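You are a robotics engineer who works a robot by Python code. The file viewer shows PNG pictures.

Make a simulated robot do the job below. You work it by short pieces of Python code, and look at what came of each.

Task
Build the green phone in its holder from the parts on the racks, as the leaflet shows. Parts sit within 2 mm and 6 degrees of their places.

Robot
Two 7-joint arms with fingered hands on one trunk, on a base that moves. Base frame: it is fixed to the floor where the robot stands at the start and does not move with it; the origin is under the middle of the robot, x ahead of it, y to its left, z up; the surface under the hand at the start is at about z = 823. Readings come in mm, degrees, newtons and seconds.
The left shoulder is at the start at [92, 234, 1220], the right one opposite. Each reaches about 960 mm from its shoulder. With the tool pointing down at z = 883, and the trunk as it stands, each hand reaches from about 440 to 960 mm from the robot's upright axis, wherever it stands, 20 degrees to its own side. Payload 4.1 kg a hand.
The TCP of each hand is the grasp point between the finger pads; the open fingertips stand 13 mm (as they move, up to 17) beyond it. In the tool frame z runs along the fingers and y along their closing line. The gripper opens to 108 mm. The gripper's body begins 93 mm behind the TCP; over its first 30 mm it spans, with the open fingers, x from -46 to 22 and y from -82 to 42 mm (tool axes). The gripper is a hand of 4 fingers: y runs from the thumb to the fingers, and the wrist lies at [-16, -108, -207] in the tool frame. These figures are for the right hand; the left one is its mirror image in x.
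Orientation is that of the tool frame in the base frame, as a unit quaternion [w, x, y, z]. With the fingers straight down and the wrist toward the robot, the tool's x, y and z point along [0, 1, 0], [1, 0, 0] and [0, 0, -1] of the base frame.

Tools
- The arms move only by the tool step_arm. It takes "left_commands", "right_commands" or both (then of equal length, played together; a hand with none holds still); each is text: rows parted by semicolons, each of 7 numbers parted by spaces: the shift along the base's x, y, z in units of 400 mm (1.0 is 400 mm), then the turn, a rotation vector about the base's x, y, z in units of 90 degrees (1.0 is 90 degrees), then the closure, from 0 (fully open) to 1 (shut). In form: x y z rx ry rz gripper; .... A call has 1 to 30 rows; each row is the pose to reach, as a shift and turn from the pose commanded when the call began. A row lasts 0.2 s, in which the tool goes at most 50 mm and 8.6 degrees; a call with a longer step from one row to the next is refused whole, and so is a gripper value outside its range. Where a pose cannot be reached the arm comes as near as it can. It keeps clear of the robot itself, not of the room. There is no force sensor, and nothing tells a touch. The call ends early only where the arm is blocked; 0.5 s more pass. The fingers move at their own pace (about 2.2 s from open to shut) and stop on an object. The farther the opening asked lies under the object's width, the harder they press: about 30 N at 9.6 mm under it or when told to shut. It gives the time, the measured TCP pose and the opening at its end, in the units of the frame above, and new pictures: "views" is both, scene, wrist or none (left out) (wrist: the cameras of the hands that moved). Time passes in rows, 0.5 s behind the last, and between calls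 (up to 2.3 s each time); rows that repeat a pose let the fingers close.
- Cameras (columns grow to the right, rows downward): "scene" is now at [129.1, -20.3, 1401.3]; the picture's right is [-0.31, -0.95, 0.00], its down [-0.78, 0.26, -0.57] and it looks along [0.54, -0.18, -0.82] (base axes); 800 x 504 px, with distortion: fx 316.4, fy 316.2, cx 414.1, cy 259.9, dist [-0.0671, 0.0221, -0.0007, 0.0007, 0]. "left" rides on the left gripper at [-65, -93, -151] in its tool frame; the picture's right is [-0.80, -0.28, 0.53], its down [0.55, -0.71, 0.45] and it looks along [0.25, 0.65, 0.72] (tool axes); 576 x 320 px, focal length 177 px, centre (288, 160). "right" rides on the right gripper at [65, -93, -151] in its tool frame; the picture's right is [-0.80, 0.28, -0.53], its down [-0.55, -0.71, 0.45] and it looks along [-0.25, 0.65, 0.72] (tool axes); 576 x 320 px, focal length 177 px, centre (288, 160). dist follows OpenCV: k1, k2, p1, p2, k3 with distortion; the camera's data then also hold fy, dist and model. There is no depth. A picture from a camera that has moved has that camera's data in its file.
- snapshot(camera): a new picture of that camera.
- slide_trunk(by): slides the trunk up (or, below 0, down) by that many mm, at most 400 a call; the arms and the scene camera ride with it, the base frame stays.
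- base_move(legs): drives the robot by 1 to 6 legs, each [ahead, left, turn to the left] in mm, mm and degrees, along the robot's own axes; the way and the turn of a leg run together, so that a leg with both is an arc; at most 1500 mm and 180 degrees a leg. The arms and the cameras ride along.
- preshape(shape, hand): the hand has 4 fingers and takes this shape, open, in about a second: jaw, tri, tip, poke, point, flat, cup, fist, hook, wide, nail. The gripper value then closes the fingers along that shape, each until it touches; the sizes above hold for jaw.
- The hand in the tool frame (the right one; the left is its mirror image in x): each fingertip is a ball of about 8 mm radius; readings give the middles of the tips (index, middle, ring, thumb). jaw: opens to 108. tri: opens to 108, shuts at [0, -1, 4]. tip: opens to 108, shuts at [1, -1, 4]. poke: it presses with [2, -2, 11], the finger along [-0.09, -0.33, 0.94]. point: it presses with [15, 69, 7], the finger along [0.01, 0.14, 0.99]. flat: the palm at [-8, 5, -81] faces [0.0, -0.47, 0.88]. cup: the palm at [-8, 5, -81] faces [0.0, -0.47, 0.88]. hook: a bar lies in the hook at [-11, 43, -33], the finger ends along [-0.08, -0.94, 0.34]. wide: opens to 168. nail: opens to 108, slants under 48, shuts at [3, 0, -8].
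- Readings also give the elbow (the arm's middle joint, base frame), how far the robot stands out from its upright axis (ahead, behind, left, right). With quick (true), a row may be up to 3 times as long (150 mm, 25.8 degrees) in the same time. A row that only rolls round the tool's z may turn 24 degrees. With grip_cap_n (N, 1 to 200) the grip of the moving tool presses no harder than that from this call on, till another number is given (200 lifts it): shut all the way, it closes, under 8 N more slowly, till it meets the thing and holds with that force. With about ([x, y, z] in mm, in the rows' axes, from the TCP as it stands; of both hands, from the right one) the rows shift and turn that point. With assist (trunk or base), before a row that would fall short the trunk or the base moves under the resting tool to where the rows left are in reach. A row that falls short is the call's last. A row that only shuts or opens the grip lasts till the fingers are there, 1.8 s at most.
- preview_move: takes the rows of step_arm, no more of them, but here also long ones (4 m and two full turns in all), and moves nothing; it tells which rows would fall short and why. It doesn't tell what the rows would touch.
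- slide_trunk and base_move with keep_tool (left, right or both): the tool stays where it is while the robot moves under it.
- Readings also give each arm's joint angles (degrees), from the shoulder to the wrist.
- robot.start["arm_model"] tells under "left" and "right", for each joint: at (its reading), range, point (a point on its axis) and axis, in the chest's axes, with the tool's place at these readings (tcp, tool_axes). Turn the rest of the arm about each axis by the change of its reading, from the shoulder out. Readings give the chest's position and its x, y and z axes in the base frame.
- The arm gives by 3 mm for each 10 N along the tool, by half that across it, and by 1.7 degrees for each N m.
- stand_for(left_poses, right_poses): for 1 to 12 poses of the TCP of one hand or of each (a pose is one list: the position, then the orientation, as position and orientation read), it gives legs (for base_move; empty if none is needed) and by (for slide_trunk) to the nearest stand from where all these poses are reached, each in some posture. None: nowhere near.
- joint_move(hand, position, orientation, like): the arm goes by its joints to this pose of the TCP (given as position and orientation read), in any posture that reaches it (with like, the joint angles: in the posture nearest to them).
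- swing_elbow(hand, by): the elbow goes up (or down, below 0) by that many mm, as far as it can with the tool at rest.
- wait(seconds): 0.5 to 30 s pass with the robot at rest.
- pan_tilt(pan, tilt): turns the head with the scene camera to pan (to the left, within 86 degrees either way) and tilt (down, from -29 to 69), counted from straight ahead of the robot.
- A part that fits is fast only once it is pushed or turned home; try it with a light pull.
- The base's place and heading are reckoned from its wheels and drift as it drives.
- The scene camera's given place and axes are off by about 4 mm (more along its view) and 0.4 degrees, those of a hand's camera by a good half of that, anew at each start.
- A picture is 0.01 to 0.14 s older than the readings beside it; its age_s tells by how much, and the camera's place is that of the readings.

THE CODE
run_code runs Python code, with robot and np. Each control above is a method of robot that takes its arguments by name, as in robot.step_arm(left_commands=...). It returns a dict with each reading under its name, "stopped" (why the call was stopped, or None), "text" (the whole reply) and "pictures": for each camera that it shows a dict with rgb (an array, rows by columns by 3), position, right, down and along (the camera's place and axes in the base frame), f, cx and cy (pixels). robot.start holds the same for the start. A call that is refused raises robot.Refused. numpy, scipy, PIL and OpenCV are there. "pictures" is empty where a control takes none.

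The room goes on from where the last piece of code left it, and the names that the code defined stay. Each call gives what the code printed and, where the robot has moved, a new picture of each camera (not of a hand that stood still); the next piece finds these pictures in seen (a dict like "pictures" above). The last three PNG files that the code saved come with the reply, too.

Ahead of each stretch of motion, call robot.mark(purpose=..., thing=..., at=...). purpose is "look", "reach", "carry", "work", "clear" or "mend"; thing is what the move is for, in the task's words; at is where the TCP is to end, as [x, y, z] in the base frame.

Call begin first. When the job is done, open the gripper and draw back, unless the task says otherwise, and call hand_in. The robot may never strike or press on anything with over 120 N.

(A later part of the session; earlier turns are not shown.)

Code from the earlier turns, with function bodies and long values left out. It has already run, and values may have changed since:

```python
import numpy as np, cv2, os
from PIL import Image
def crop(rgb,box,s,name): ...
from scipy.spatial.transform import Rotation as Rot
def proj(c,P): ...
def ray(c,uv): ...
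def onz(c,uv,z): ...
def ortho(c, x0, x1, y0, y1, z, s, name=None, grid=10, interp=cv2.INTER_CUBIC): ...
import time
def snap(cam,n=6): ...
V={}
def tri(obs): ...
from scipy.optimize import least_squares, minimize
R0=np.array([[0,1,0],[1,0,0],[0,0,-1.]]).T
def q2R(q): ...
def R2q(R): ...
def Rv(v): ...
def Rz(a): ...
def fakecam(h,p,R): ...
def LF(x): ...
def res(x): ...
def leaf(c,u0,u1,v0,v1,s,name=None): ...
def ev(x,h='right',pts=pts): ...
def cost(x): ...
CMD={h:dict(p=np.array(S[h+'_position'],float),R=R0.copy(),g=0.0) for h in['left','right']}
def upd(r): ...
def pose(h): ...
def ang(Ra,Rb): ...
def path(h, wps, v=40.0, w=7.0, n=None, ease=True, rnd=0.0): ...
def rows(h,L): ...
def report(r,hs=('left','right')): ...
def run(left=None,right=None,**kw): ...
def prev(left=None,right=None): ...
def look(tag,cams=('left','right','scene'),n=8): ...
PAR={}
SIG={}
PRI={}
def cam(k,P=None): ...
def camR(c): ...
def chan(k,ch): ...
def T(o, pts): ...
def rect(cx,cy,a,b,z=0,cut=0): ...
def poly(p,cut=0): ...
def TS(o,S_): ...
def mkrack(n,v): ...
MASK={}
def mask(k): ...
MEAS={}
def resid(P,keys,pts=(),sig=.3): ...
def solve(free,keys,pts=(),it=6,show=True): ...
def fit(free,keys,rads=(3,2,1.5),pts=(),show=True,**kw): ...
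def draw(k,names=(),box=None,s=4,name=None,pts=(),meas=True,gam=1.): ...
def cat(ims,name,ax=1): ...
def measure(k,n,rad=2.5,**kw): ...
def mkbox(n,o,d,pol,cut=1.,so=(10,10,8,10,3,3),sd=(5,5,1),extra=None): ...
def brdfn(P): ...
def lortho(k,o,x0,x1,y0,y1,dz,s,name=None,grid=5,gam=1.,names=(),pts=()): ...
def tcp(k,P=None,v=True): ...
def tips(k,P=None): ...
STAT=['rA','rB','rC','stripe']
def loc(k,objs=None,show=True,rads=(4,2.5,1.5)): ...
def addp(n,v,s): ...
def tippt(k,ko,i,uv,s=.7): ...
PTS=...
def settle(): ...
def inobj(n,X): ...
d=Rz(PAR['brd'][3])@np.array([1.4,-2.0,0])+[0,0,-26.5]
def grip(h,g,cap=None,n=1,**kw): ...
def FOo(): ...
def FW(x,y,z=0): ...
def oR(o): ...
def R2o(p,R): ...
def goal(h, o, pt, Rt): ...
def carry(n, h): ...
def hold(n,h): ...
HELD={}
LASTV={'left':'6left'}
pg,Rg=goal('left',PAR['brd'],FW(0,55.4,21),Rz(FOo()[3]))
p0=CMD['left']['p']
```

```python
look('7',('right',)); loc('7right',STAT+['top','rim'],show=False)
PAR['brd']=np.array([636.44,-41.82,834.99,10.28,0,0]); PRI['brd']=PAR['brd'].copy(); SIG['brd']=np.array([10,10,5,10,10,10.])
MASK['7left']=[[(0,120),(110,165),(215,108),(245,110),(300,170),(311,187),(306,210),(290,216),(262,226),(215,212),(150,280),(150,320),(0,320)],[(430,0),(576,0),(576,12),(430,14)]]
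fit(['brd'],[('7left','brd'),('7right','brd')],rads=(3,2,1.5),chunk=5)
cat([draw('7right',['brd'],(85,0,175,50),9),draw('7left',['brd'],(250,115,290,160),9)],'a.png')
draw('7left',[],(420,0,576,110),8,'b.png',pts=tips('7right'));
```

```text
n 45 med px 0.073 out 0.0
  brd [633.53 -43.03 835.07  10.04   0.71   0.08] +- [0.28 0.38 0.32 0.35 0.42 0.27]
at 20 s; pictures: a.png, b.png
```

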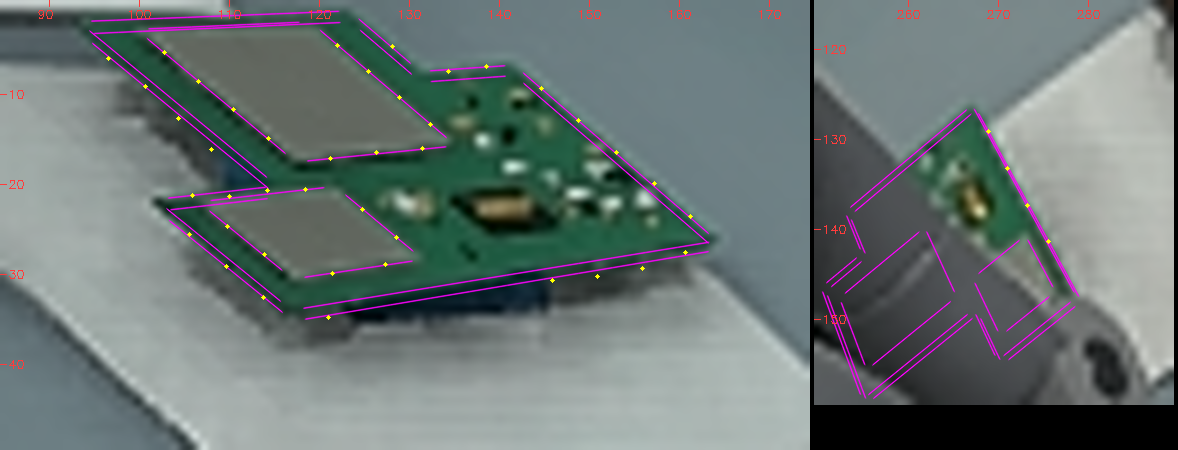

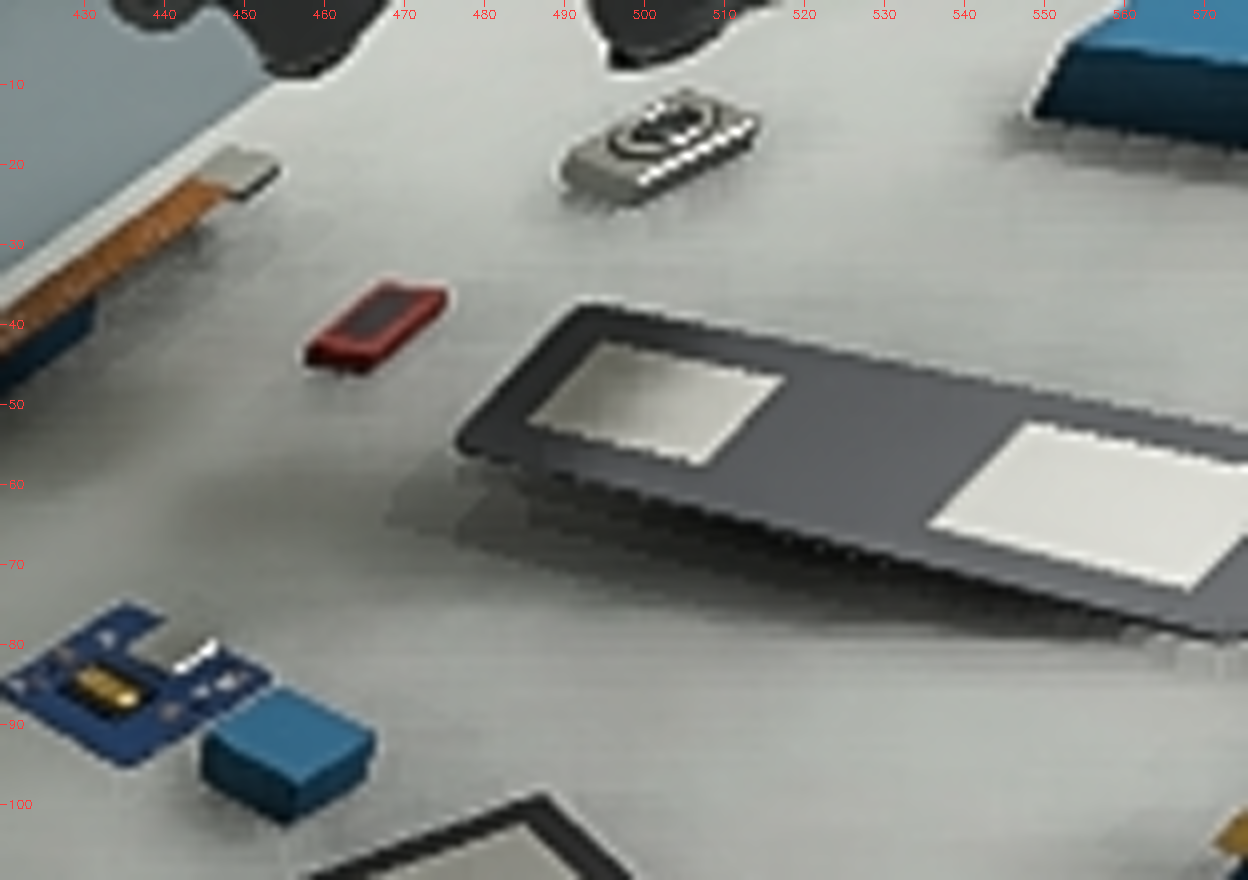

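```python
views=['0scene','0left','0right','1left','2right','3right','3scene','4left','7left','7right']
MASK['3right']=MASK['7right']=[[(266,240),(268,220),(273,200),(282,178),(305,140),(330,112),(365,114),(470,165),(576,140),(576,320),(425,320),(420,280),(365,212),(325,240),(290,248)]]
SM=['spk','blu','brk','flex']
keys=[(k,n) for k in views for n in STAT+['rim']]+[(k,'top') for k in views if k!='3scene']+[(k,n) for k in['0scene','0right','2right','3right','7left'] for n in SM]
for n in SM+['red','sil','gold']: PRI[n]=PAR[n].copy()
FREE=['rA','rAd','rB','rBd','rC','rCd','stripe','striped','rim','rimd','top','topd','topx','m_left','m_right','m_scene','f_left','f_right']+SM+[n+'d' for n in SM]+['spkx','brkx']
t0=time.time()
for k,n in keys: MEAS[k,n]=measure(k,n,2.5,thr=2.5)
solve(FREE+['v_'+k for k in views],keys,PTS,show=False)
for k,n in keys: MEAS[k,n]=measure(k,n,1.5,thr=2.5)
solve(FREE+['v_'+k for k in views],keys,PTS); print(time.time()-t0)
for n in['red','sil','gold']:
    fit([n,n+'d'],[(k,n) for k in['0scene','0right','2right','3right','7left']],rads=(2.5,2,1.5),chunk=3)
cat([draw('7left',['red','sil','brk'],(445,0,530,60),10),draw('3right',['red'],(255,190,285,220),14)],'a.png');
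```

```text
n 2151 med px 0.061 out 0.01
  rA [532.28  79.06 824.81   3.3 ] +- [0.91 0.75 0.9  0.12]
  rAd [205.82 180.45] +- [0.38 0.37]
  rB [ 632.98 -103.38  824.71    3.33] +- [0.79 0.55 0.88 0.11]
  rBd [ 85.9  175.22] +- [0.16 0.32]
  rC [ 554.26 -323.25  824.89    3.35] +- [0.71 0.5  0.88 0.11]
  rCd [207.99 189.71] +- [0.35 0.35]
  stripe [ 502.69 -105.81  838.8     3.13    0.01    0.  ] +- [0.73 0.57 0.87 0.21 0.05 0.05]
  striped [55.78 10.84  0.  ] +- [0.28 0.08 0.01]
  rim [ 503.8  -128.29  845.33    3.24] +- [0.7  0.55 0.86 0.11]
  rimd [ 71.54 160.2 ] +- [0.13 0.29]
  top [ 639.59 -133.64  835.1     6.54    0.15   -0.09] +- [0.78 0.53 0.87 0.15 0.19 0.21]
  topd [68.82 57.13  1.5 ] +- [0.21 0.15 0.22]
  topx [ 6.99 -2.02 30.33 28.26] +- [0.1  0.08 0.17 0.14]
  m_left [-1.31  1.43  0.68 -0.06  0.08 -0.12] +- [0.68 0.55 0.9  0.09 0.09 0.1 ]
  m_right [ 2.43 -1.58 -2.27 -0.06  0.17  0.07] +- [0.44 0.46 0.94 0.09 0.09 0.1 ]
  m_scene [-0.69 -0.18 -1.86 -0.01 -0.1   0.06] +- [1.5  1.17 1.3  0.11 0.13 0.12]
  f_left [ 0.  0. -0.] +- [0.   0.05 0.05]
  f_right [0.   0.01 0.02] +- [0.   0.05 0.05]
  spk [ 510.94 -273.02  829.65  -11.75    0.      0.  ] +- [0.68 0.51 0.89 0.44 0.05 0.05]
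  blu [ 565.56 -274.56  826.19    3.5    -0.      0.  ] +- [0.72 0.49 0.91 0.73 0.05 0.05]
  brk [ 533.71 -330.19  834.35   21.37   -7.68  -12.9 ] +- [0.7  0.51 0.89 0.22 0.67 0.26]
  flex [ 633.36 -286.53  834.65    3.28    0.02    1.25] +- [0.8  0.53 0.93 0.42 0.41 2.54]
  spkd [19.63 23.5   3.71] +- [0.14 0.15 0.31]
  blud [24.95 19.82  0.94] +- [0.25 0.19 0.27]
  brkd [69.23 22.36  2.46] +- [0.2  0.12 0.22]
  flexd [ 9.03 99.18  0.5 ] +- [0.4  0.46 0.19]
  spkx [ 0.14 -0.04 12.21 16.26] +- [0.09 0.1  0.14 0.17]
  brkx [ 20.7   -0.57  17.22  11.88 -18.03  -0.54  20.07  13.74] +- [0.13 0.12 0.19 0.18 0.11 0.1  0.16 0.16]
  v_0scene [ 0.04  0.   -0.16  0.   -0.    0.  ] +- [0.55 0.55 0.47 0.09 0.09 0.09]
  v_0left [-0.31 -0.03  0.17 -0.03  0.15  0.04] +- [0.51 0.53 0.5  0.08 0.08 0.07]
  v_0right [-0.1  -0.35  0.21  0.05 -0.01 -0.08] +- [0.47 0.46 0.47 0.07 0.07 0.06]
  v_1left [ 0.59  0.09 -0.51 -0.05 -0.14 -0.02] +- [0.35 0.36 0.34 0.07 0.07 0.06]
  v_2right [-0.67  0.03 -0.89  0.03  0.09  0.01] +- [0.35 0.34 0.33 0.06 0.07 0.06]
  v_3right [ 0.46  0.22  0.28 -0.03 -0.01  0.04] +- [0.33 0.32 0.34 0.06 0.07 0.06]
  v_3scene [-0.05 -0.01  0.14 -0.   -0.01  0.  ] +- [0.55 0.55 0.47 0.09 0.09 0.09]
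  v_4left [-0.57 -0.11 -0.17  0.01  0.01 -0.02] +- [0.37 0.37 0.36 0.08 0.07 0.06]
  v_7left [ 0.43  0.19  0.6   0.06 -0.04 -0.03] +- [0.39 0.38 0.35 0.07 0.07 0.06]
  v_7right [ 0.43  0.16  0.27 -0.03 -0.02  0.04] +- [0.34 0.33 0.34 0.06 0.07 0.06]
9.901939153671265
n 33 med px 0.067 out 0.0
  red [ 597.99 -330.75  828.82   14.04   -0.      0.  ] +- [0.25 0.2  0.38 2.04 0.05 0.05]
  redd [ 8.93 12.4   3.03] +- [0.32 0.38 0.43]
n 25 med px 0.157 out 0.0
  sil [ 598.37 -365.66  829.66  -15.03   -0.      0.  ] +- [0.36 0.34 0.53 2.35 0.05 0.05]
  sild [11.56 13.1   4.26] +- [0.55 0.53 0.5 ]
n 47 med px 0.14 out 0.02
  gold [ 474.4  -312.58  837.75    2.66   -0.      0.  ] +- [0.05 0.06 0.48 0.81 0.05 0.05]
  goldd [10.9  11.28  4.7 ] +- [0.11 0.12 0.63]
at 20 s; pictures: a.png
```

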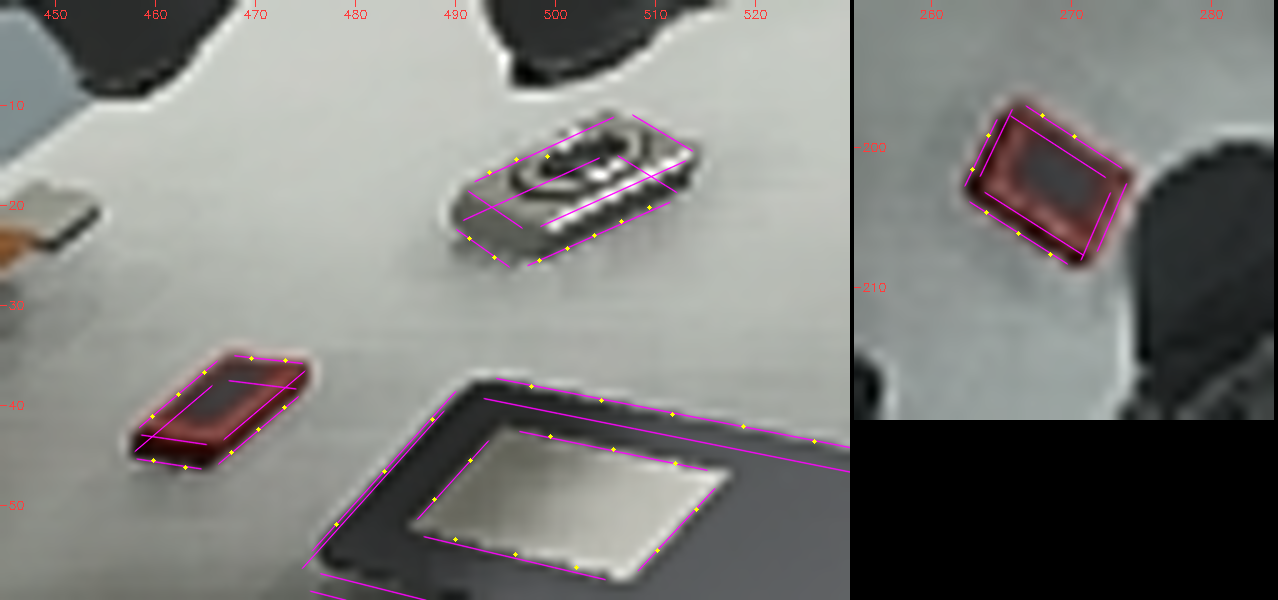

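```python
ZP=825.6
def off(k): return tcp(k)[0]-V[k]['cmd']
_look=look
def look(tag,cams=('left','right','scene'),n=8):
    _look(tag,cams,n)
    for c in cams:
        k=tag+c
        if c!='scene': V[k]['cmd']=CMD[c]['p'].copy(); V[k]['cmdR']=CMD[c]['R'].copy(); LASTV[c]=k
        PAR.pop('v_'+k,None)
print(tcp('7right')[0]-CMD['right']['p'], tcp('7left')[0]-CMD['left']['p'])
R=Rz(104)@R0; pt=np.r_[PAR['red'][:2],ZP+12]-R@[1.8,-.7,0]+[1.8,1.3,0]
robot.mark(purpose='reach',thing='red part (step 3)',at=list(pt-[0,0,12]))
L=path('right',[([pt[0],pt[1],858],Rz(80)@R0,1-24/108),(pt,R,1-24/108,7)],w=8,rnd=.5)
prev(right=L)
r=run(right=L); settle(); look('8')
MASK['8right']=MASK['3right']; MASK['8left']=MASK['7left'][:1]+[[(400,0),(576,0),(576,40),(400,50)]]
loc('8right',STAT+['top','rim']+SM); loc('8left',STAT+['top','rim']+SM)
print(off('8right'),inobj('red',tips('8right')).round(1))
cat([draw('8left',['red'],(430,0,540,60),9,pts=tips('8right')),draw('8right',['red'],(255,160,315,230),8,pts=tips('8right'))],'a.png');
```

```text
[-2.50811004 -0.67395036 -0.54532008] [-0.75559232  0.08560498  0.92118608]
every row is in reach
right fingertips at the last pose, as now bent (base frame): [[593.0, -312.0, 846.0], [609.0, -331.0, 889.0], [628.0, -331.0, 898.0], [603.0, -348.0, 847.0]]
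right p [ 600.2 -329.1  838.3] err [-1.2 -0.8  0.7] rot err [0.1  0.13 0.14] open 24.7 tips [[2.0, 18.6, -8.5], [-8.9, -3.5, -51.1], [-26.5, -8.3, -60.6], [0.4, -20.4, -9.4]] 
   q [48.5, 62.8, -51.5, 88.1, 113.0, -75.6, -78.6] elbow [314.2, -534.4, 1119.6]
t 22.5 chest [9.4, 2.7, 1205.1] base [-3.6, 2.1, -0.1]
n 179 med px 0.102 out 0.01
  v_8right [ 0.16 -2.02  2.24 -0.06  0.04  0.06] +- [0.18 0.17 0.07 0.04 0.04 0.04]
n 246 med px 0.086 out 0.0
  v_8left [ 0.41  0.25  0.63  0.06 -0.04 -0.02] +- [0.13 0.13 0.08 0.03 0.03 0.02]
[-2.33839968 -0.06077639 -0.5260252 ] [[ -0.4  20.6  16.8]
 [ 10.9  -1.5  59.3]
 [ 28.6  -6.3  68.6]
 [  1.3 -18.4  17.6]]
at 23 s; pictures: scene, right, a.png
```

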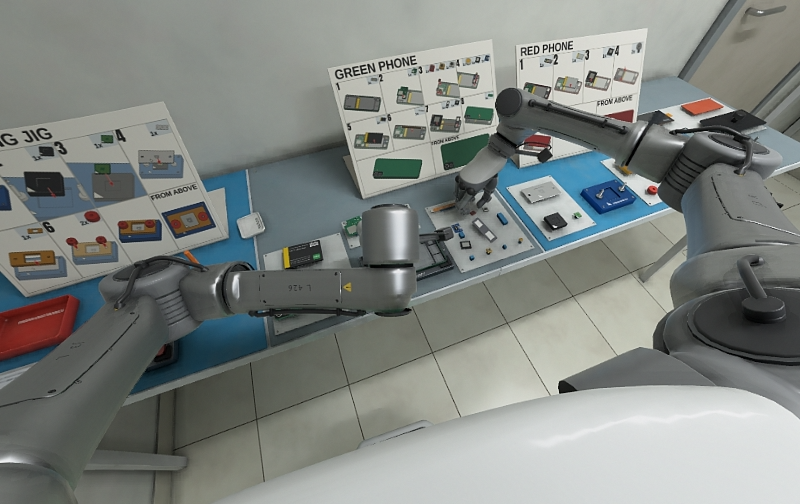

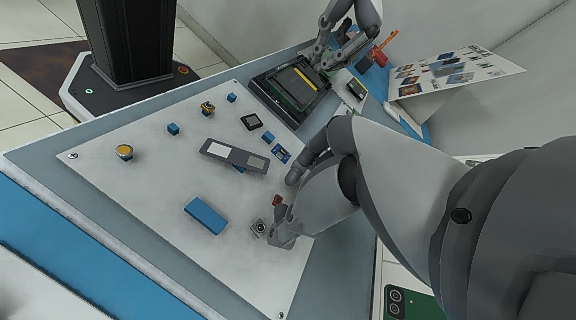

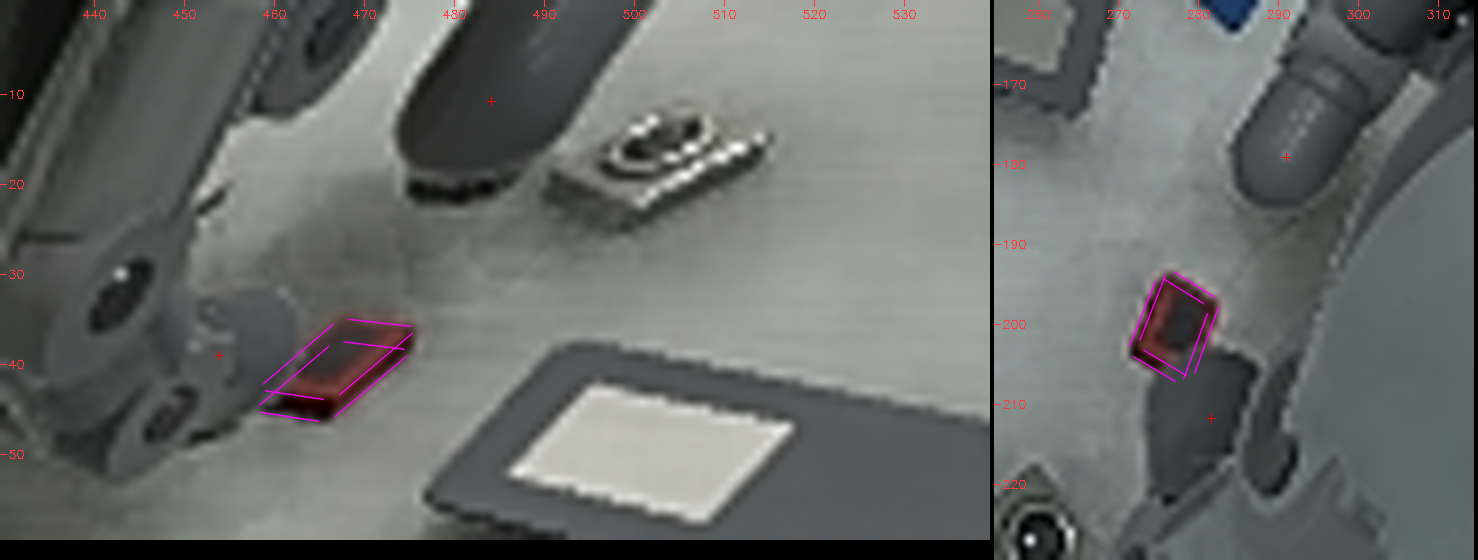

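```python
views=['0scene','0left','0right','1left','2right','3right','3scene','4left','7left','8right']
def gba(keys,free,pts,show=False):
    vs=sorted(set(k for k,n in keys)|set(p[0] for p in pts))
    for rad in(2.5,1.5):
        for k,n in keys:
            if (k,n) not in MEAS or rad==2.5 or 1: MEAS[k,n]=measure(k,n,rad,thr=2.5,chunk=(7 if n in STAT+['rim','top'] else 4))
        solve(free+['v_'+k for k in vs],keys,pts,show=False)
    print('med',np.median(np.abs(resid(PAR,keys)))*.3)
    for n in (free if show else ['rC','rim','stripe','m_left','m_right','m_scene']): print(n,PAR[n].round(2))
    print({k:PAR['v_'+k][:3].round(1).tolist() for k in vs})
SM2=SM+['red','gold']
KEYS=[(k,n) for k in views for n in STAT+['rim']]+[(k,'top') for k in views if k not in('3scene','8right')]+[(k,n) for k in['0scene','0right','2right','3right','7left','8right'] for n in SM2]
FREE2=FREE+['red','redd','gold','goldd']
gba(KEYS,FREE2,PTS)
for n in SM2: print(n,PAR[n].round(2),PAR[n+'d'].round(2))
loc('8left',STAT+['top','rim']+SM,show=False)
print(off('8right'),inobj('red',tips('8right')).round(1))
def circ(im,k,box,s,P,r=8):
    c=cam(k)
    for p in P:
        d=p-c['position']; d/=np.linalg.norm(d); a=np.cross(d,[0,0,1.]); a/=np.linalg.norm(a); b=np.cross(d,a); t=np.linspace(0,2*np.pi,60)[:,None]
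        uv=(proj(c,p+r*(a*np.cos(t)+b*np.sin(t)))-box[:2]+.5)*s-.5; cv2.polylines(im,[(uv*16).astype(np.int32)],True,(255,80,0),1,cv2.LINE_AA,4)
    return im
def dtips(k,box,s,ko,names=(),idx=(0,3),gam=.7):
    tp=tips(ko)[list(idx)]; return circ(draw(k,names,box,s,pts=tp,gam=gam),k,np.array(box),s,tp)
cat([dtips('8left',(430,0,510,60),10,'8right'),dtips('8right',(265,160,305,230),9,'8right')],'a.png');
```

```text
med 0.06701787528857749
rC [ 555.66 -324.18  823.78    3.4 ]
rim [ 504.96 -129.01  844.09    3.3 ]
stripe [ 503.76 -106.51  837.64    3.16    0.01    0.  ]
m_left [-0.65  0.84  1.92 -0.04  0.1  -0.06]
m_right [ 2.63 -1.49 -0.81 -0.07  0.17  0.14]
m_scene [-0.44 -0.42 -0.79 -0.02 -0.11  0.13]
{'0left': [-0.4, -0.0, 0.2], '0right': [0.1, -0.5, 0.0], '0scene': [0.0, -0.1, -0.2], '1left': [0.7, 0.0, -0.4], '2right': [-0.4, -0.0, -0.8], '3right': [0.9, 0.4, 0.3], '3scene': [-0.0, 0.0, 0.2], '4left': [-0.4, -0.3, -0.1], '7left': [0.5, 0.2, 0.6], '8right': [-0.1, -0.4, 0.6]}
spk [ 512.22 -273.89  828.65  -11.69    0.      0.  ] [19.61 23.5   3.83]
blu [ 566.89 -275.39  825.13    3.44   -0.      0.  ] [25.   19.87  0.91]
brk [ 535.   -330.98  833.61   21.56   -7.12  -12.82] [69.15 22.4   2.54]
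flex [ 634.82 -287.32  833.58    3.38    0.01    1.67] [ 9.11 99.33  0.49]
red [ 599.36 -331.58  827.92   14.09   -0.      0.  ] [ 8.92 12.39  3.06]
gold [ 475.66 -313.46  836.91    3.02   -0.      0.  ] [10.87 11.32  3.24]
[-1.38235465 -2.2280556  -0.24253431] [[ -1.1  19.4  18. ]
 [ 10.1  -2.7  60.5]
 [ 27.8  -7.5  69.8]
 [  0.5 -19.6  18.8]]
at 23 s; pictures: a.png
```

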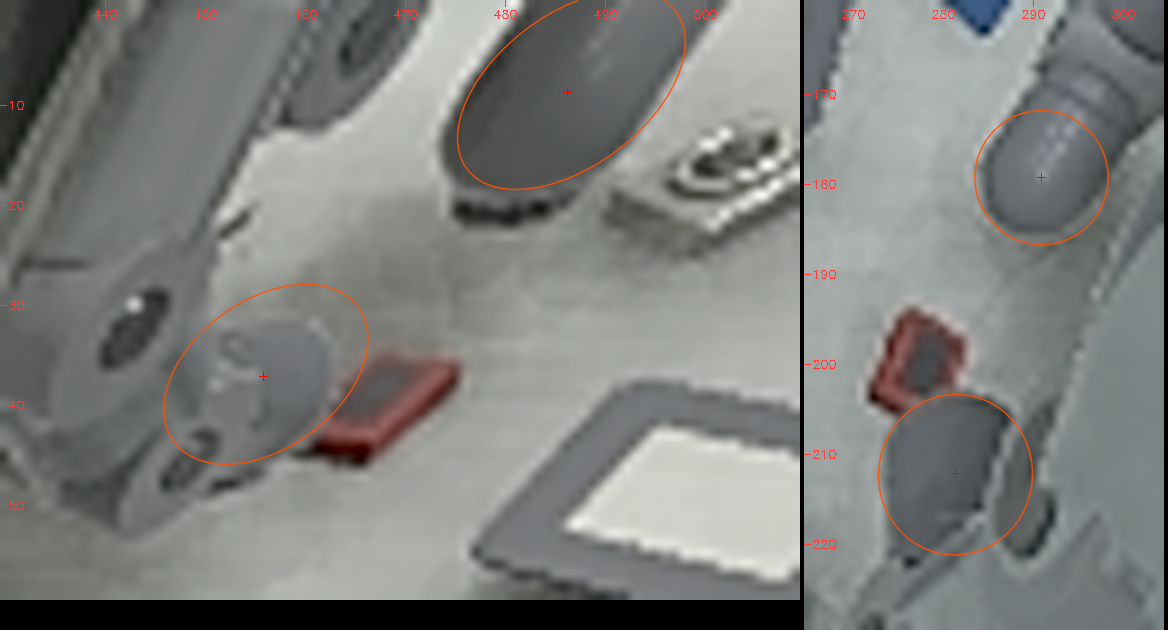

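```python
ZP=824.6
p0=CMD['right']['p']; d=Rz(14)@np.array([0.8,0.4,-12.6])
r=run(right=path('right',[(p0+d,None,None)],v=5))
r=grip('right',1.0,5)
look('9',('left','right'),6); MASK['9right']=MASK['8right']; MASK['9left']=MASK['8left']
loc('9right',STAT+['top','rim']+SM,show=False); loc('9left',STAT+['top','rim']+SM,show=False)
print(off('9right'),inobj('red',tips('9right')).round(1))
cat([dtips('9left',(430,10,510,70),10,'9right'),dtips('9right',(265,160,305,230),9,'9right')],'a.png');
```

```text
right p [ 599.2 -328.8  825.8] err [-2.8 -1.   0.8] rot err [-0.04  0.34  0.01] open 25.3 tips [[2.0, 18.6, -8.5], [-8.9, -3.5, -51.1], [-26.5, -8.3, -60.6], [0.4, -20.4, -9.4]] 
   q [47.9, 61.8, -51.8, 87.0, 112.3, -75.2, -79.3] elbow [314.4, -529.1, 1114.1]
t 24.1 chest [8.9, 2.0, 1205.5] base [-3.6, 2.1, -0.1]
right p [ 599.7 -328.7  825.9] err [-2.3 -0.9  0.9] rot err [-0.04  0.34 -0.11] open 7.8 tips [[2.7, 12.2, -8.4], [-8.9, -3.5, -51.1], [-26.5, -8.3, -60.6], [2.2, -11.7, -8.7]] 
   q [47.9, 61.7, -51.7, 86.9, 112.3, -75.3, -79.3] elbow [315.2, -528.0, 1112.0]
t 25.0 chest [9.0, 2.1, 1205.4] base [-3.6, 2.1, -0.1]
[-1.45229333 -2.56795109  0.56347521] [[ -1.1  13.1   6.1]
 [ 10.8  -2.7  48.7]
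 [ 28.4  -7.6  58. ]
 [ -0.6 -10.8   6.3]]
at 25 s; pictures: scene, right, a.png
```

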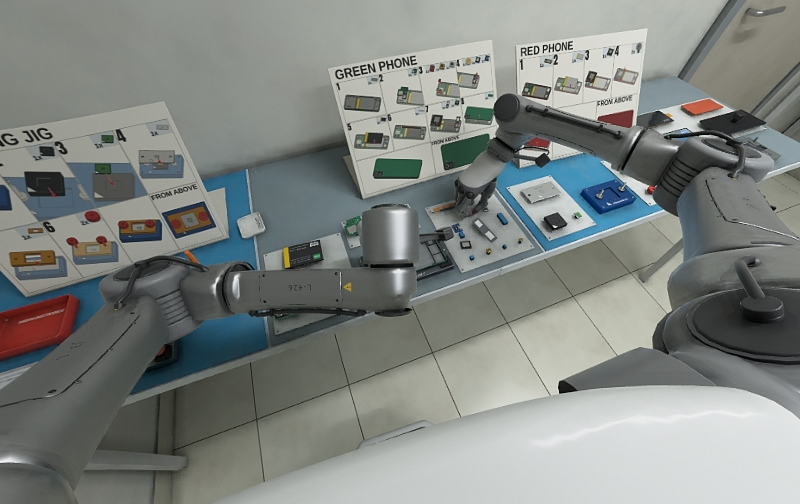

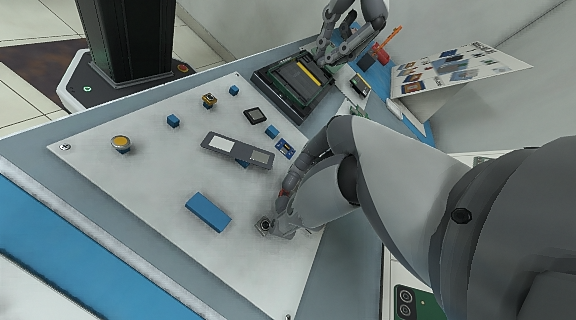

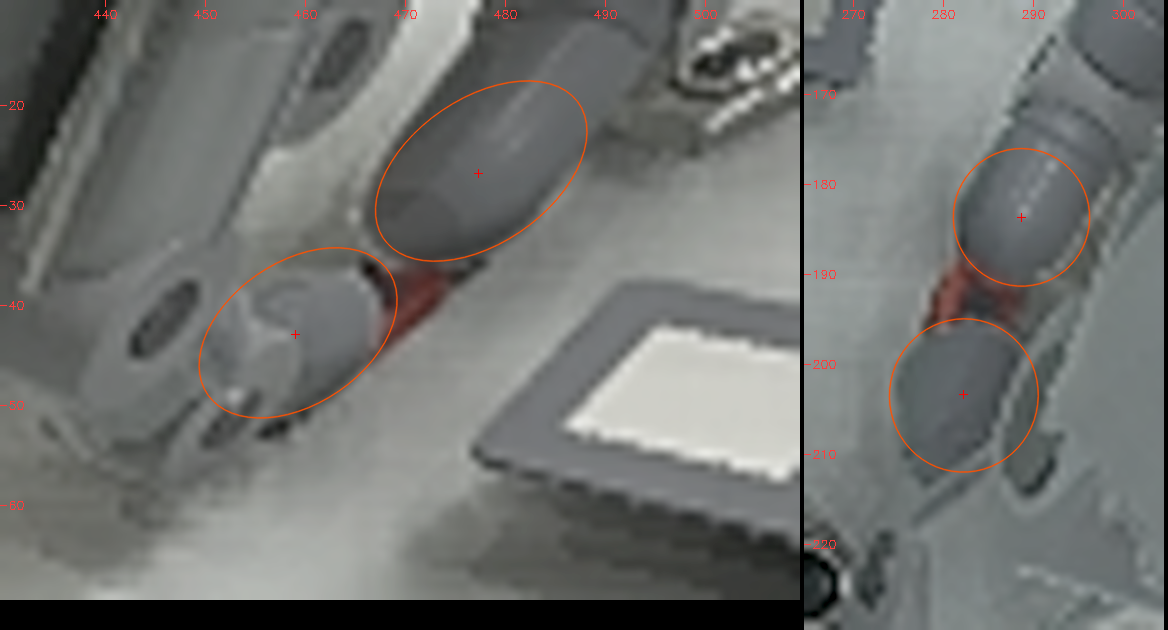

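```python
p0=CMD['right']['p']
r=run(right=path('right',[(p0+[0,0,18],None,None)],v=7))
look('10',('left','right'),8); MASK['10right']=MASK['8right']; MASK['10left']=MASK['8left']
loc('10right',STAT+['top','rim']+SM,show=False); loc('10left',STAT+['top','rim']+SM,show=False)
print(off('10right'),inobj('red',tips('10right')).round(1))
cat([draw('10left',[],(445,0,505,45),14,gam=.7),draw('10right',[],(270,170,300,215),14,gam=.7)],'a.png');
draw('10right',[],(290,0,400,90),10,'b.png',gam=.7);
```

```text
right p [ 600.3 -330.2  842.9] err [-1.7 -2.4 -0.1] rot err [-0.14  0.21  0.01] open 6.2 tips [[3.5, 11.3, -7.4], [-10.0, -4.1, -59.3], [-27.3, -6.5, -67.5], [1.4, -11.1, -9.4]] 
   q [48.6, 62.9, -51.0, 88.5, 112.8, -76.0, -77.9] elbow [311.9, -535.9, 1122.0]
t 26.4 chest [10.2, 0.2, 1204.0] base [-3.6, 2.1, -0.1]
[-1.72470459 -2.87590437 -1.12802856] [[ -2.3  12.   21.4]
 [ 11.5  -3.3  73.2]
 [ 28.8  -5.7  81.3]
 [ -0.2 -10.4  23.4]]
at 26 s; pictures: scene, right, a.png, b.png
```

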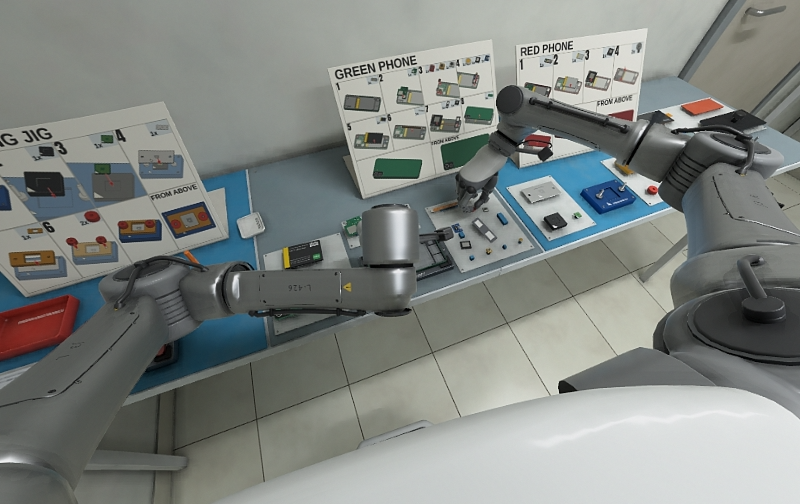

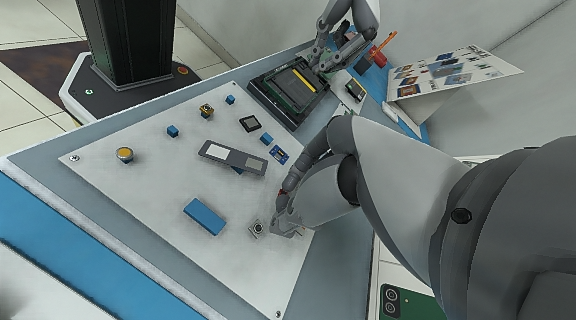

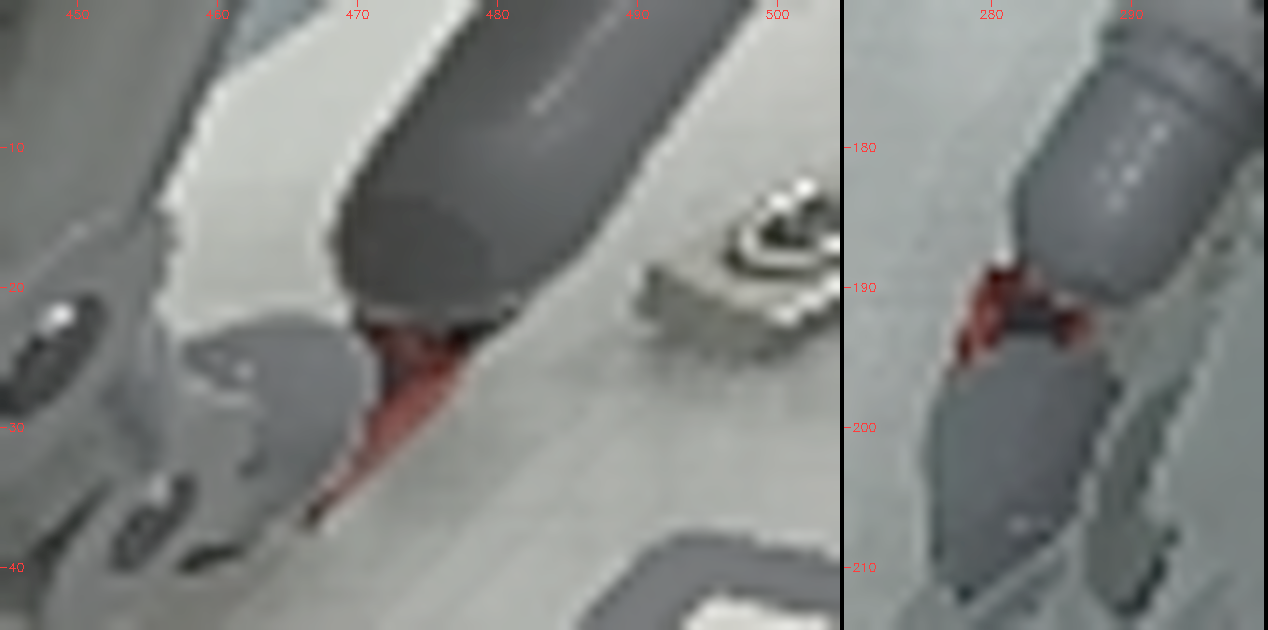

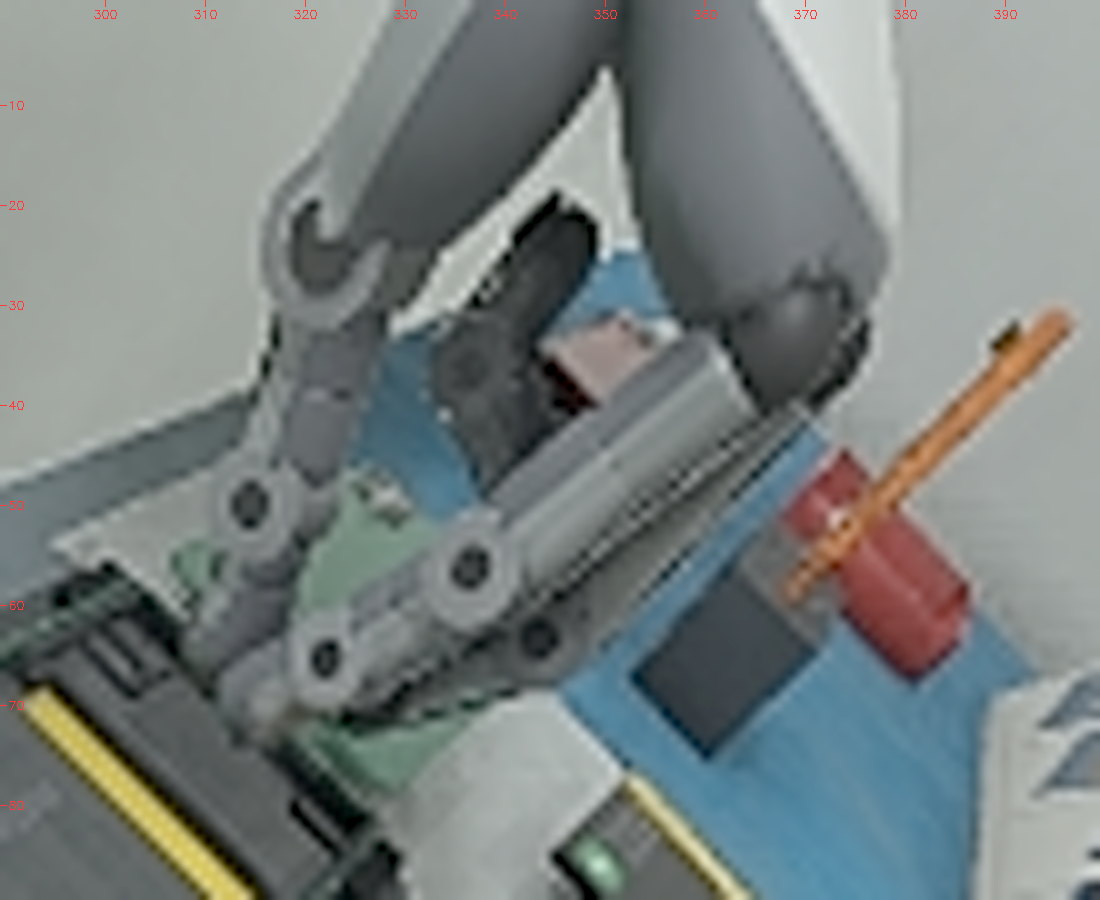

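```python
ALL=STAT+['top','rim']
for k in['7right','5left','6left']: loc(k,ALL,show=False)
_b=PAR['brd'].copy(); PAR['brd']=np.array([637.4,-42.6,834,10.28,0,0]); PRI['brd']=PAR['brd'].copy(); SIG['brd']=np.array([10,10,5,10,.1,.1])
fit(['brd','brdd','brdx'],[(k,'brd') for k in['0scene','0left','0right','1left','2right','3right','4left']],rads=(2,1.5),chunk=5)
PAR['brd'][:2]+=[-3,-1]; PRI['brd']=PAR['brd'].copy(); SIG['brd'][2]=.3
fit(['brd'],[('7left','brd'),('7right','brd')],rads=(2,1.5),chunk=5)
pb=T(PAR['brd'],[-2.0,3,0]); R=Rz(PAR['brd'][3])@R0
pt=pb+[1,0,14]-R@[-1.5,-1,0]
robot.mark(purpose='mend',thing='main board (slipped from the first grip)',at=list(pt-[0,0,14]))
r=robot.preshape(shape='nail',hand='left'); upd(r); CMD['left']['g']=0.
p0=CMD['left']['p']
r=run(left=path('left',[(pt+[-25,-5,22],R,1-24/108,17),(pt,R,1-24/108,9)],rnd=.8))
settle(); report({},['left']); look('11',('left','right'))
MASK['11left']=[[(576-x,y) for x,y in MASK['3right'][0]]]
loc('11left',ALL); fit(['brd'],[('11left','brd')],rads=(2,1.5),chunk=5)
print(off('11left'),inobj('brd',tips('11left')).round(1))
dtips('11left',(260,160,340,250),10,'11left',['brd']); Image.fromarray(dtips('11left',(260,160,340,250),10,'11left',['brd'])).save('a.png')
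```

```text
n 244 med px 0.082 out 0.01
  brd [637.63 -42.36 833.64  10.22   0.04   0.01] +- [0.11 0.1  0.16 0.2  0.1  0.09]
  brdd [64.28 45.45 14.54 10.96 14.94 27.24  1.56] +- [0.22 0.19 0.32 0.3  0.17 0.24 0.19]
  brdx [ -2.31   7.85  22.22  22.14 -20.91 -13.93  17.16  12.74   1.7 ] +- [0.17 0.16 0.2  0.24 0.16 0.16 0.2  0.16 0.2 ]
n 45 med px 0.093 out 0.0
  brd [634.93 -43.3  833.53   9.91   0.06   0.  ] +- [0.2  0.27 0.21 0.28 0.1  0.09]
left p [632.3 -39.9 849.1] err [-1.9 -0.9  1.6] rot err [-0.15 -0.18 -0.09] open 24.5 tips [[-2.1, 19.2, -7.6], [8.9, -3.5, -50.7], [27.3, -7.4, -58.5], [-0.1, -20.5, -8.6]] 
   q [61.7, 21.6, -76.2, 101.1, 26.6, -94.0, 98.9] elbow [430.4, 286.9, 1042.6]
t 30.2 chest [9.3, 2.4, 1201.8] base [-3.6, 2.1, -0.1]
left p [632.2 -40.1 849. ] err [-2.  -1.1  1.5] rot err [-0.15 -0.18 -0.09] open 24.5 tips [[-2.1, 19.2, -7.6], [8.9, -3.5, -50.7], [27.3, -7.4, -58.5], [-0.1, -20.5, -8.6]] 
   q [61.7, 21.6, -76.2, 101.2, 26.5, -94.0, 98.9] elbow [430.4, 286.9, 1042.6]
t 30.7 chest [9.4, 2.5, 1201.8] base [-3.6, 2.1, -0.1]
n 189 med px 0.073 out 0.01
  v_11left [-0.44 -0.85 -0.54  0.05 -0.01  0.04] +- [0.15 0.17 0.07 0.05 0.04 0.02]
n 31 med px 0.071 out 0.0
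  brd [634.8  -43.28 833.59  10.16   0.05   0.01] +- [0.17 0.12 0.27 0.27 0.1  0.1 ]
[-1.46841476  0.02548433  0.66390298] [[ 17.9   2.4  22.2]
 [ -4.9  13.9  65.2]
 [ -8.7  32.4  72.9]
 [-21.8   4.6  23.2]]
at 31 s; pictures: scene, left, a.png
```

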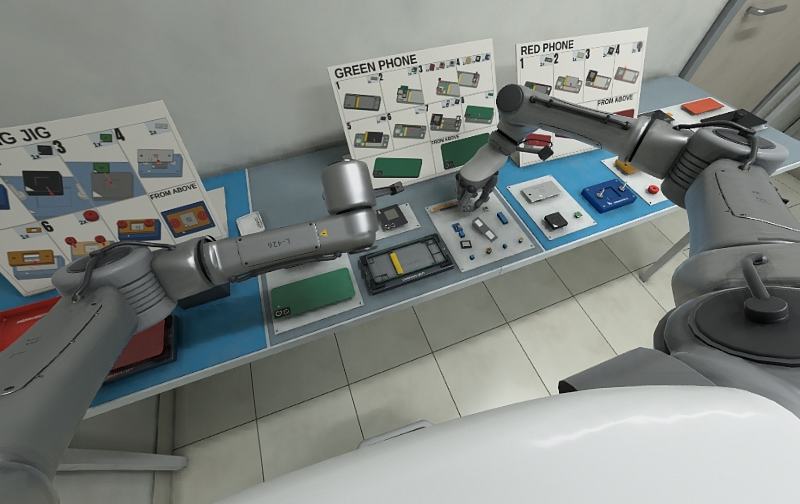

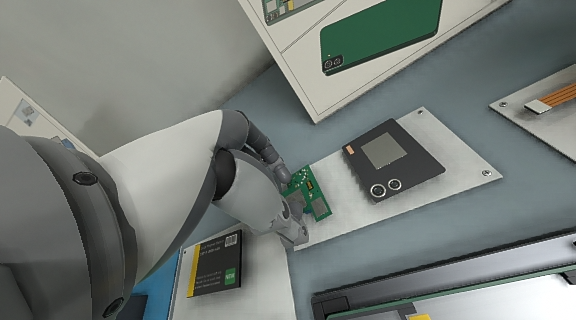

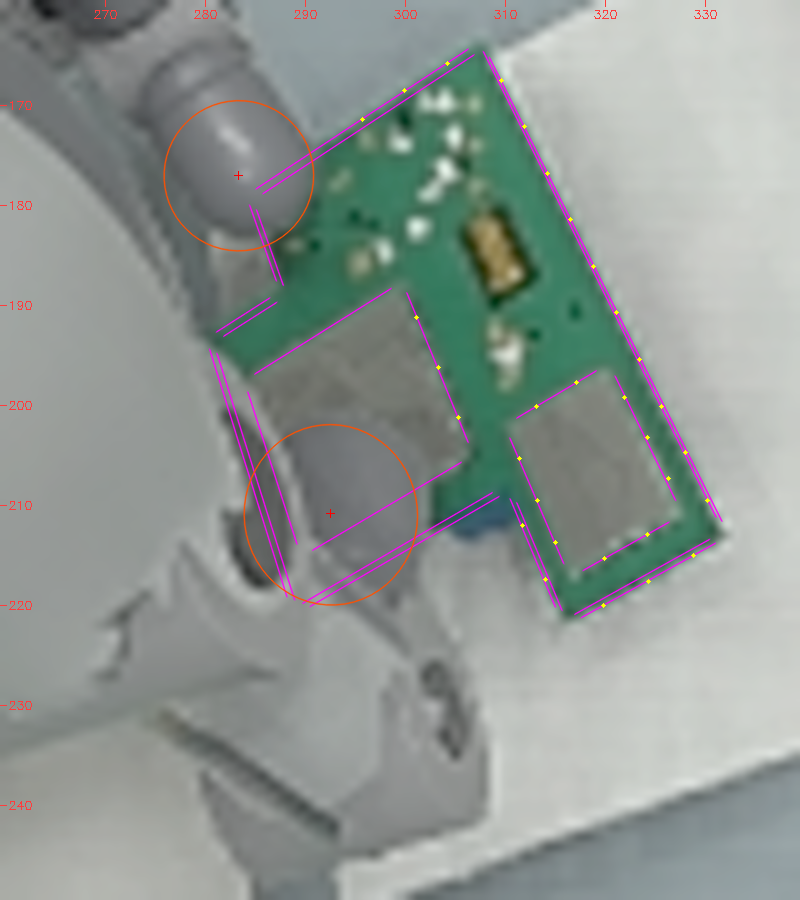

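```python
Rb=Rz(PAR['brd'][3]); p0=CMD['left']['p']; d=Rb@np.array([0.9,-1,-13.9]); R=Rb@Rv([0,-1.5,0])@Rb.T@CMD['left']['R']
r=run(left=path('left',[(p0+d*[1,1,.6],R,None,6),(p0+d,R,None,3)]))
look('12',('left',),6); MASK['12left']=MASK['11left']; loc('12left',ALL,show=False); print(off('12left'),inobj('brd',tips('12left')).round(1))
r=grip('left',1-13/108,5)
look('13',('left',),6); MASK['13left']=MASK['11left']; loc('13left',ALL,show=False); print(off('13left'),inobj('brd',tips('13left')).round(1))
cat([dtips(k,(265,160,330,240),10,k,['brd']) for k in('12left','13left')],'a.png');
```

```text
left p [634.2 -40.4 837.7] err [-1.  -0.5  4.1] rot err [-0.39  0.08 -0.1 ] open 24.4 tips [[-1.4, 19.5, -8.4], [8.9, -3.5, -50.7], [27.3, -7.4, -58.5], [0.2, -20.0, -9.2]] 
   q [60.9, 21.1, -77.4, 99.9, 24.3, -92.9, 99.4] elbow [428.3, 284.6, 1038.1]
t 32.3 chest [9.8, 2.1, 1202.8] base [-3.6, 2.1, -0.1]
[-0.79123871  0.46655918  3.37884615] [[ 19.6   2.5  12.3]
 [ -4.2  13.2  54. ]
 [ -8.2  31.7  61.5]
 [-19.9   4.2  12.2]]
left p [634.4 -40.7 836.9] err [-0.8 -0.8  3.3] rot err [-0.05 -0.05  0.07] open 17.5 tips [[-1.9, 14.7, -9.3], [8.8, -3.6, -51.7], [26.4, -7.0, -60.9], [-0.5, -14.5, -10.1]] 
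   q [60.9, 21.0, -77.6, 99.8, 24.0, -93.0, 99.4] elbow [428.3, 284.6, 1038.1]
t 33.0 chest [10.1, 1.9, 1202.7] base [-3.6, 2.1, -0.1]
[-0.2319817   0.52431223  2.80122628] [[ 15.3   1.9  12.5]
 [ -4.   12.8  54.4]
 [ -7.6  30.5  63.4]
 [-13.9   3.4  12.6]]
at 33 s; pictures: scene, left, a.png
```

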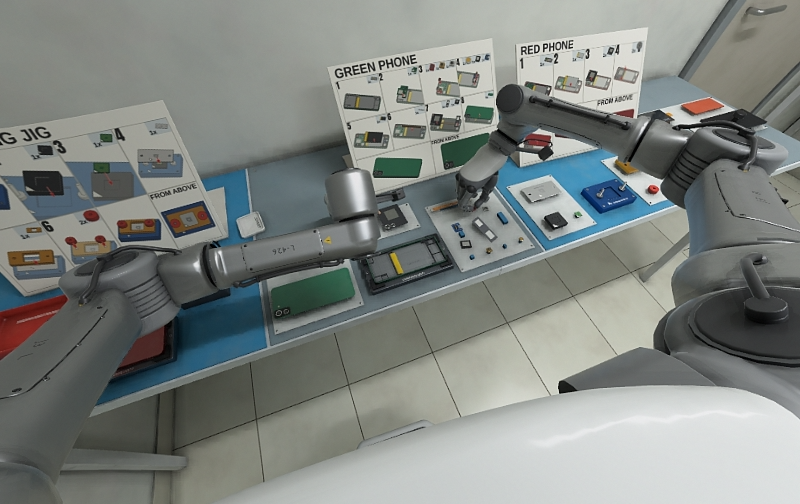

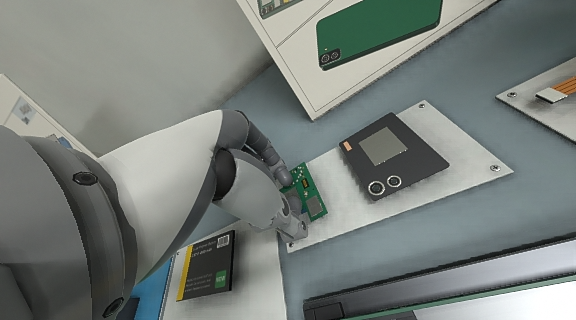

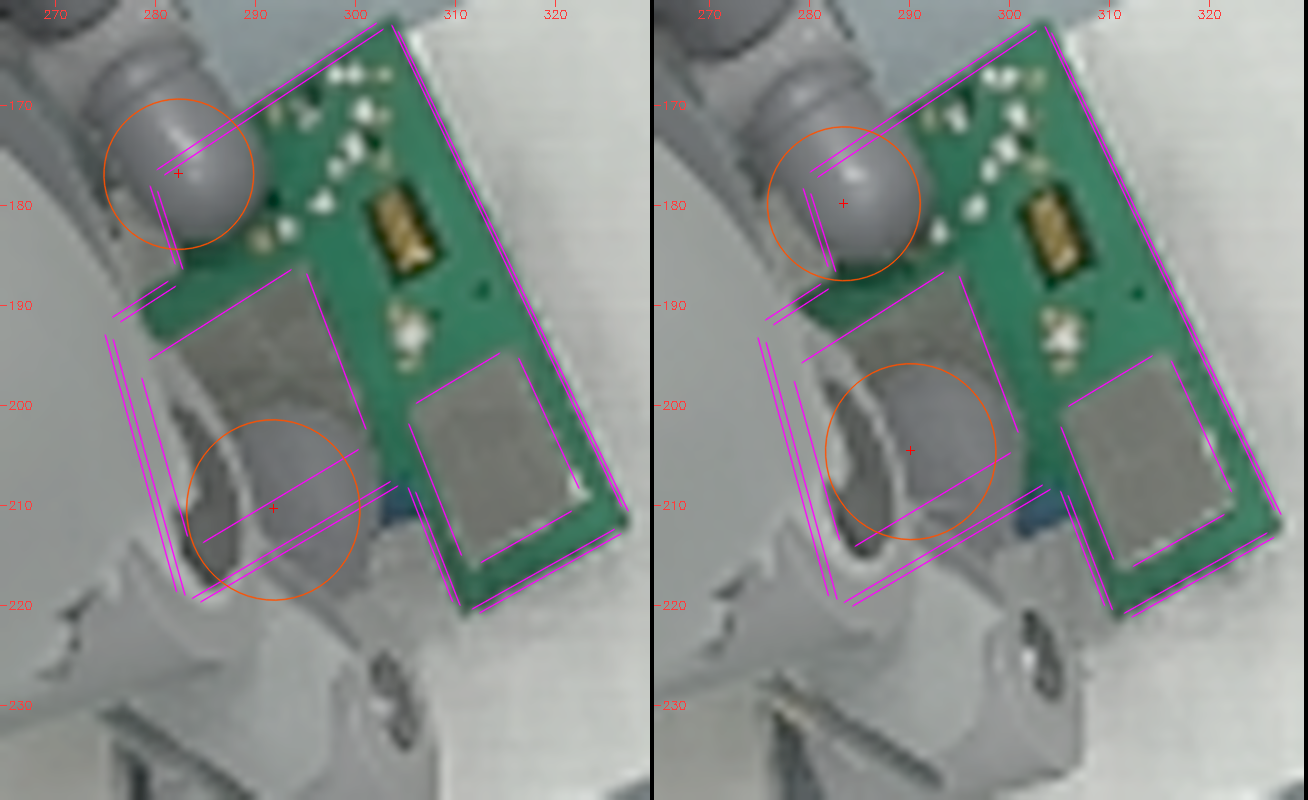

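```python
settle(); report({},['left']); look('14',('left','right'),6)
MASK['14left']=MASK['11left']; loc('14left',ALL,show=False); print(off('14left'),inobj('brd',tips('14left')).round(1))
MASK['14right']=MASK['8right']; loc('14right',ALL+SM,show=False)
print(proj(cam('14right'),tips('14left')))
cat([dtips('14left',(265,160,330,240),9,'14left',['brd']),dtips('14right',(340,70,400,130),12,'14left',['brd'])],'a.png');
```

```text
left p [633.8 -40.5 835.6] err [-1.4 -0.6  2. ] rot err [-0.05 -0.05  0.07] open 12.2 tips [[-3.0, 11.0, -9.8], [8.6, -4.0, -58.0], [26.7, -7.7, -65.4], [-2.0, -11.0, -9.6]] 
   q [60.9, 21.0, -77.6, 99.7, 24.0, -93.0, 99.4] elbow [428.3, 288.3, 1039.4]
t 33.5 chest [10.3, 1.9, 1202.7] base [-3.6, 2.1, -0.1]
[-0.37721542  0.67355945  1.73974807] [[ 11.5   1.   11.9]
 [ -4.7  12.8  59.6]
 [ -8.5  30.9  66.9]
 [-10.5   2.1  11.1]]
[[363.83879381 118.36706068]
 [378.47142836  95.59751322]
 [380.38792555  88.06537074]
 [356.53628565 111.81392968]]
at 33 s; pictures: scene, left, a.png
```

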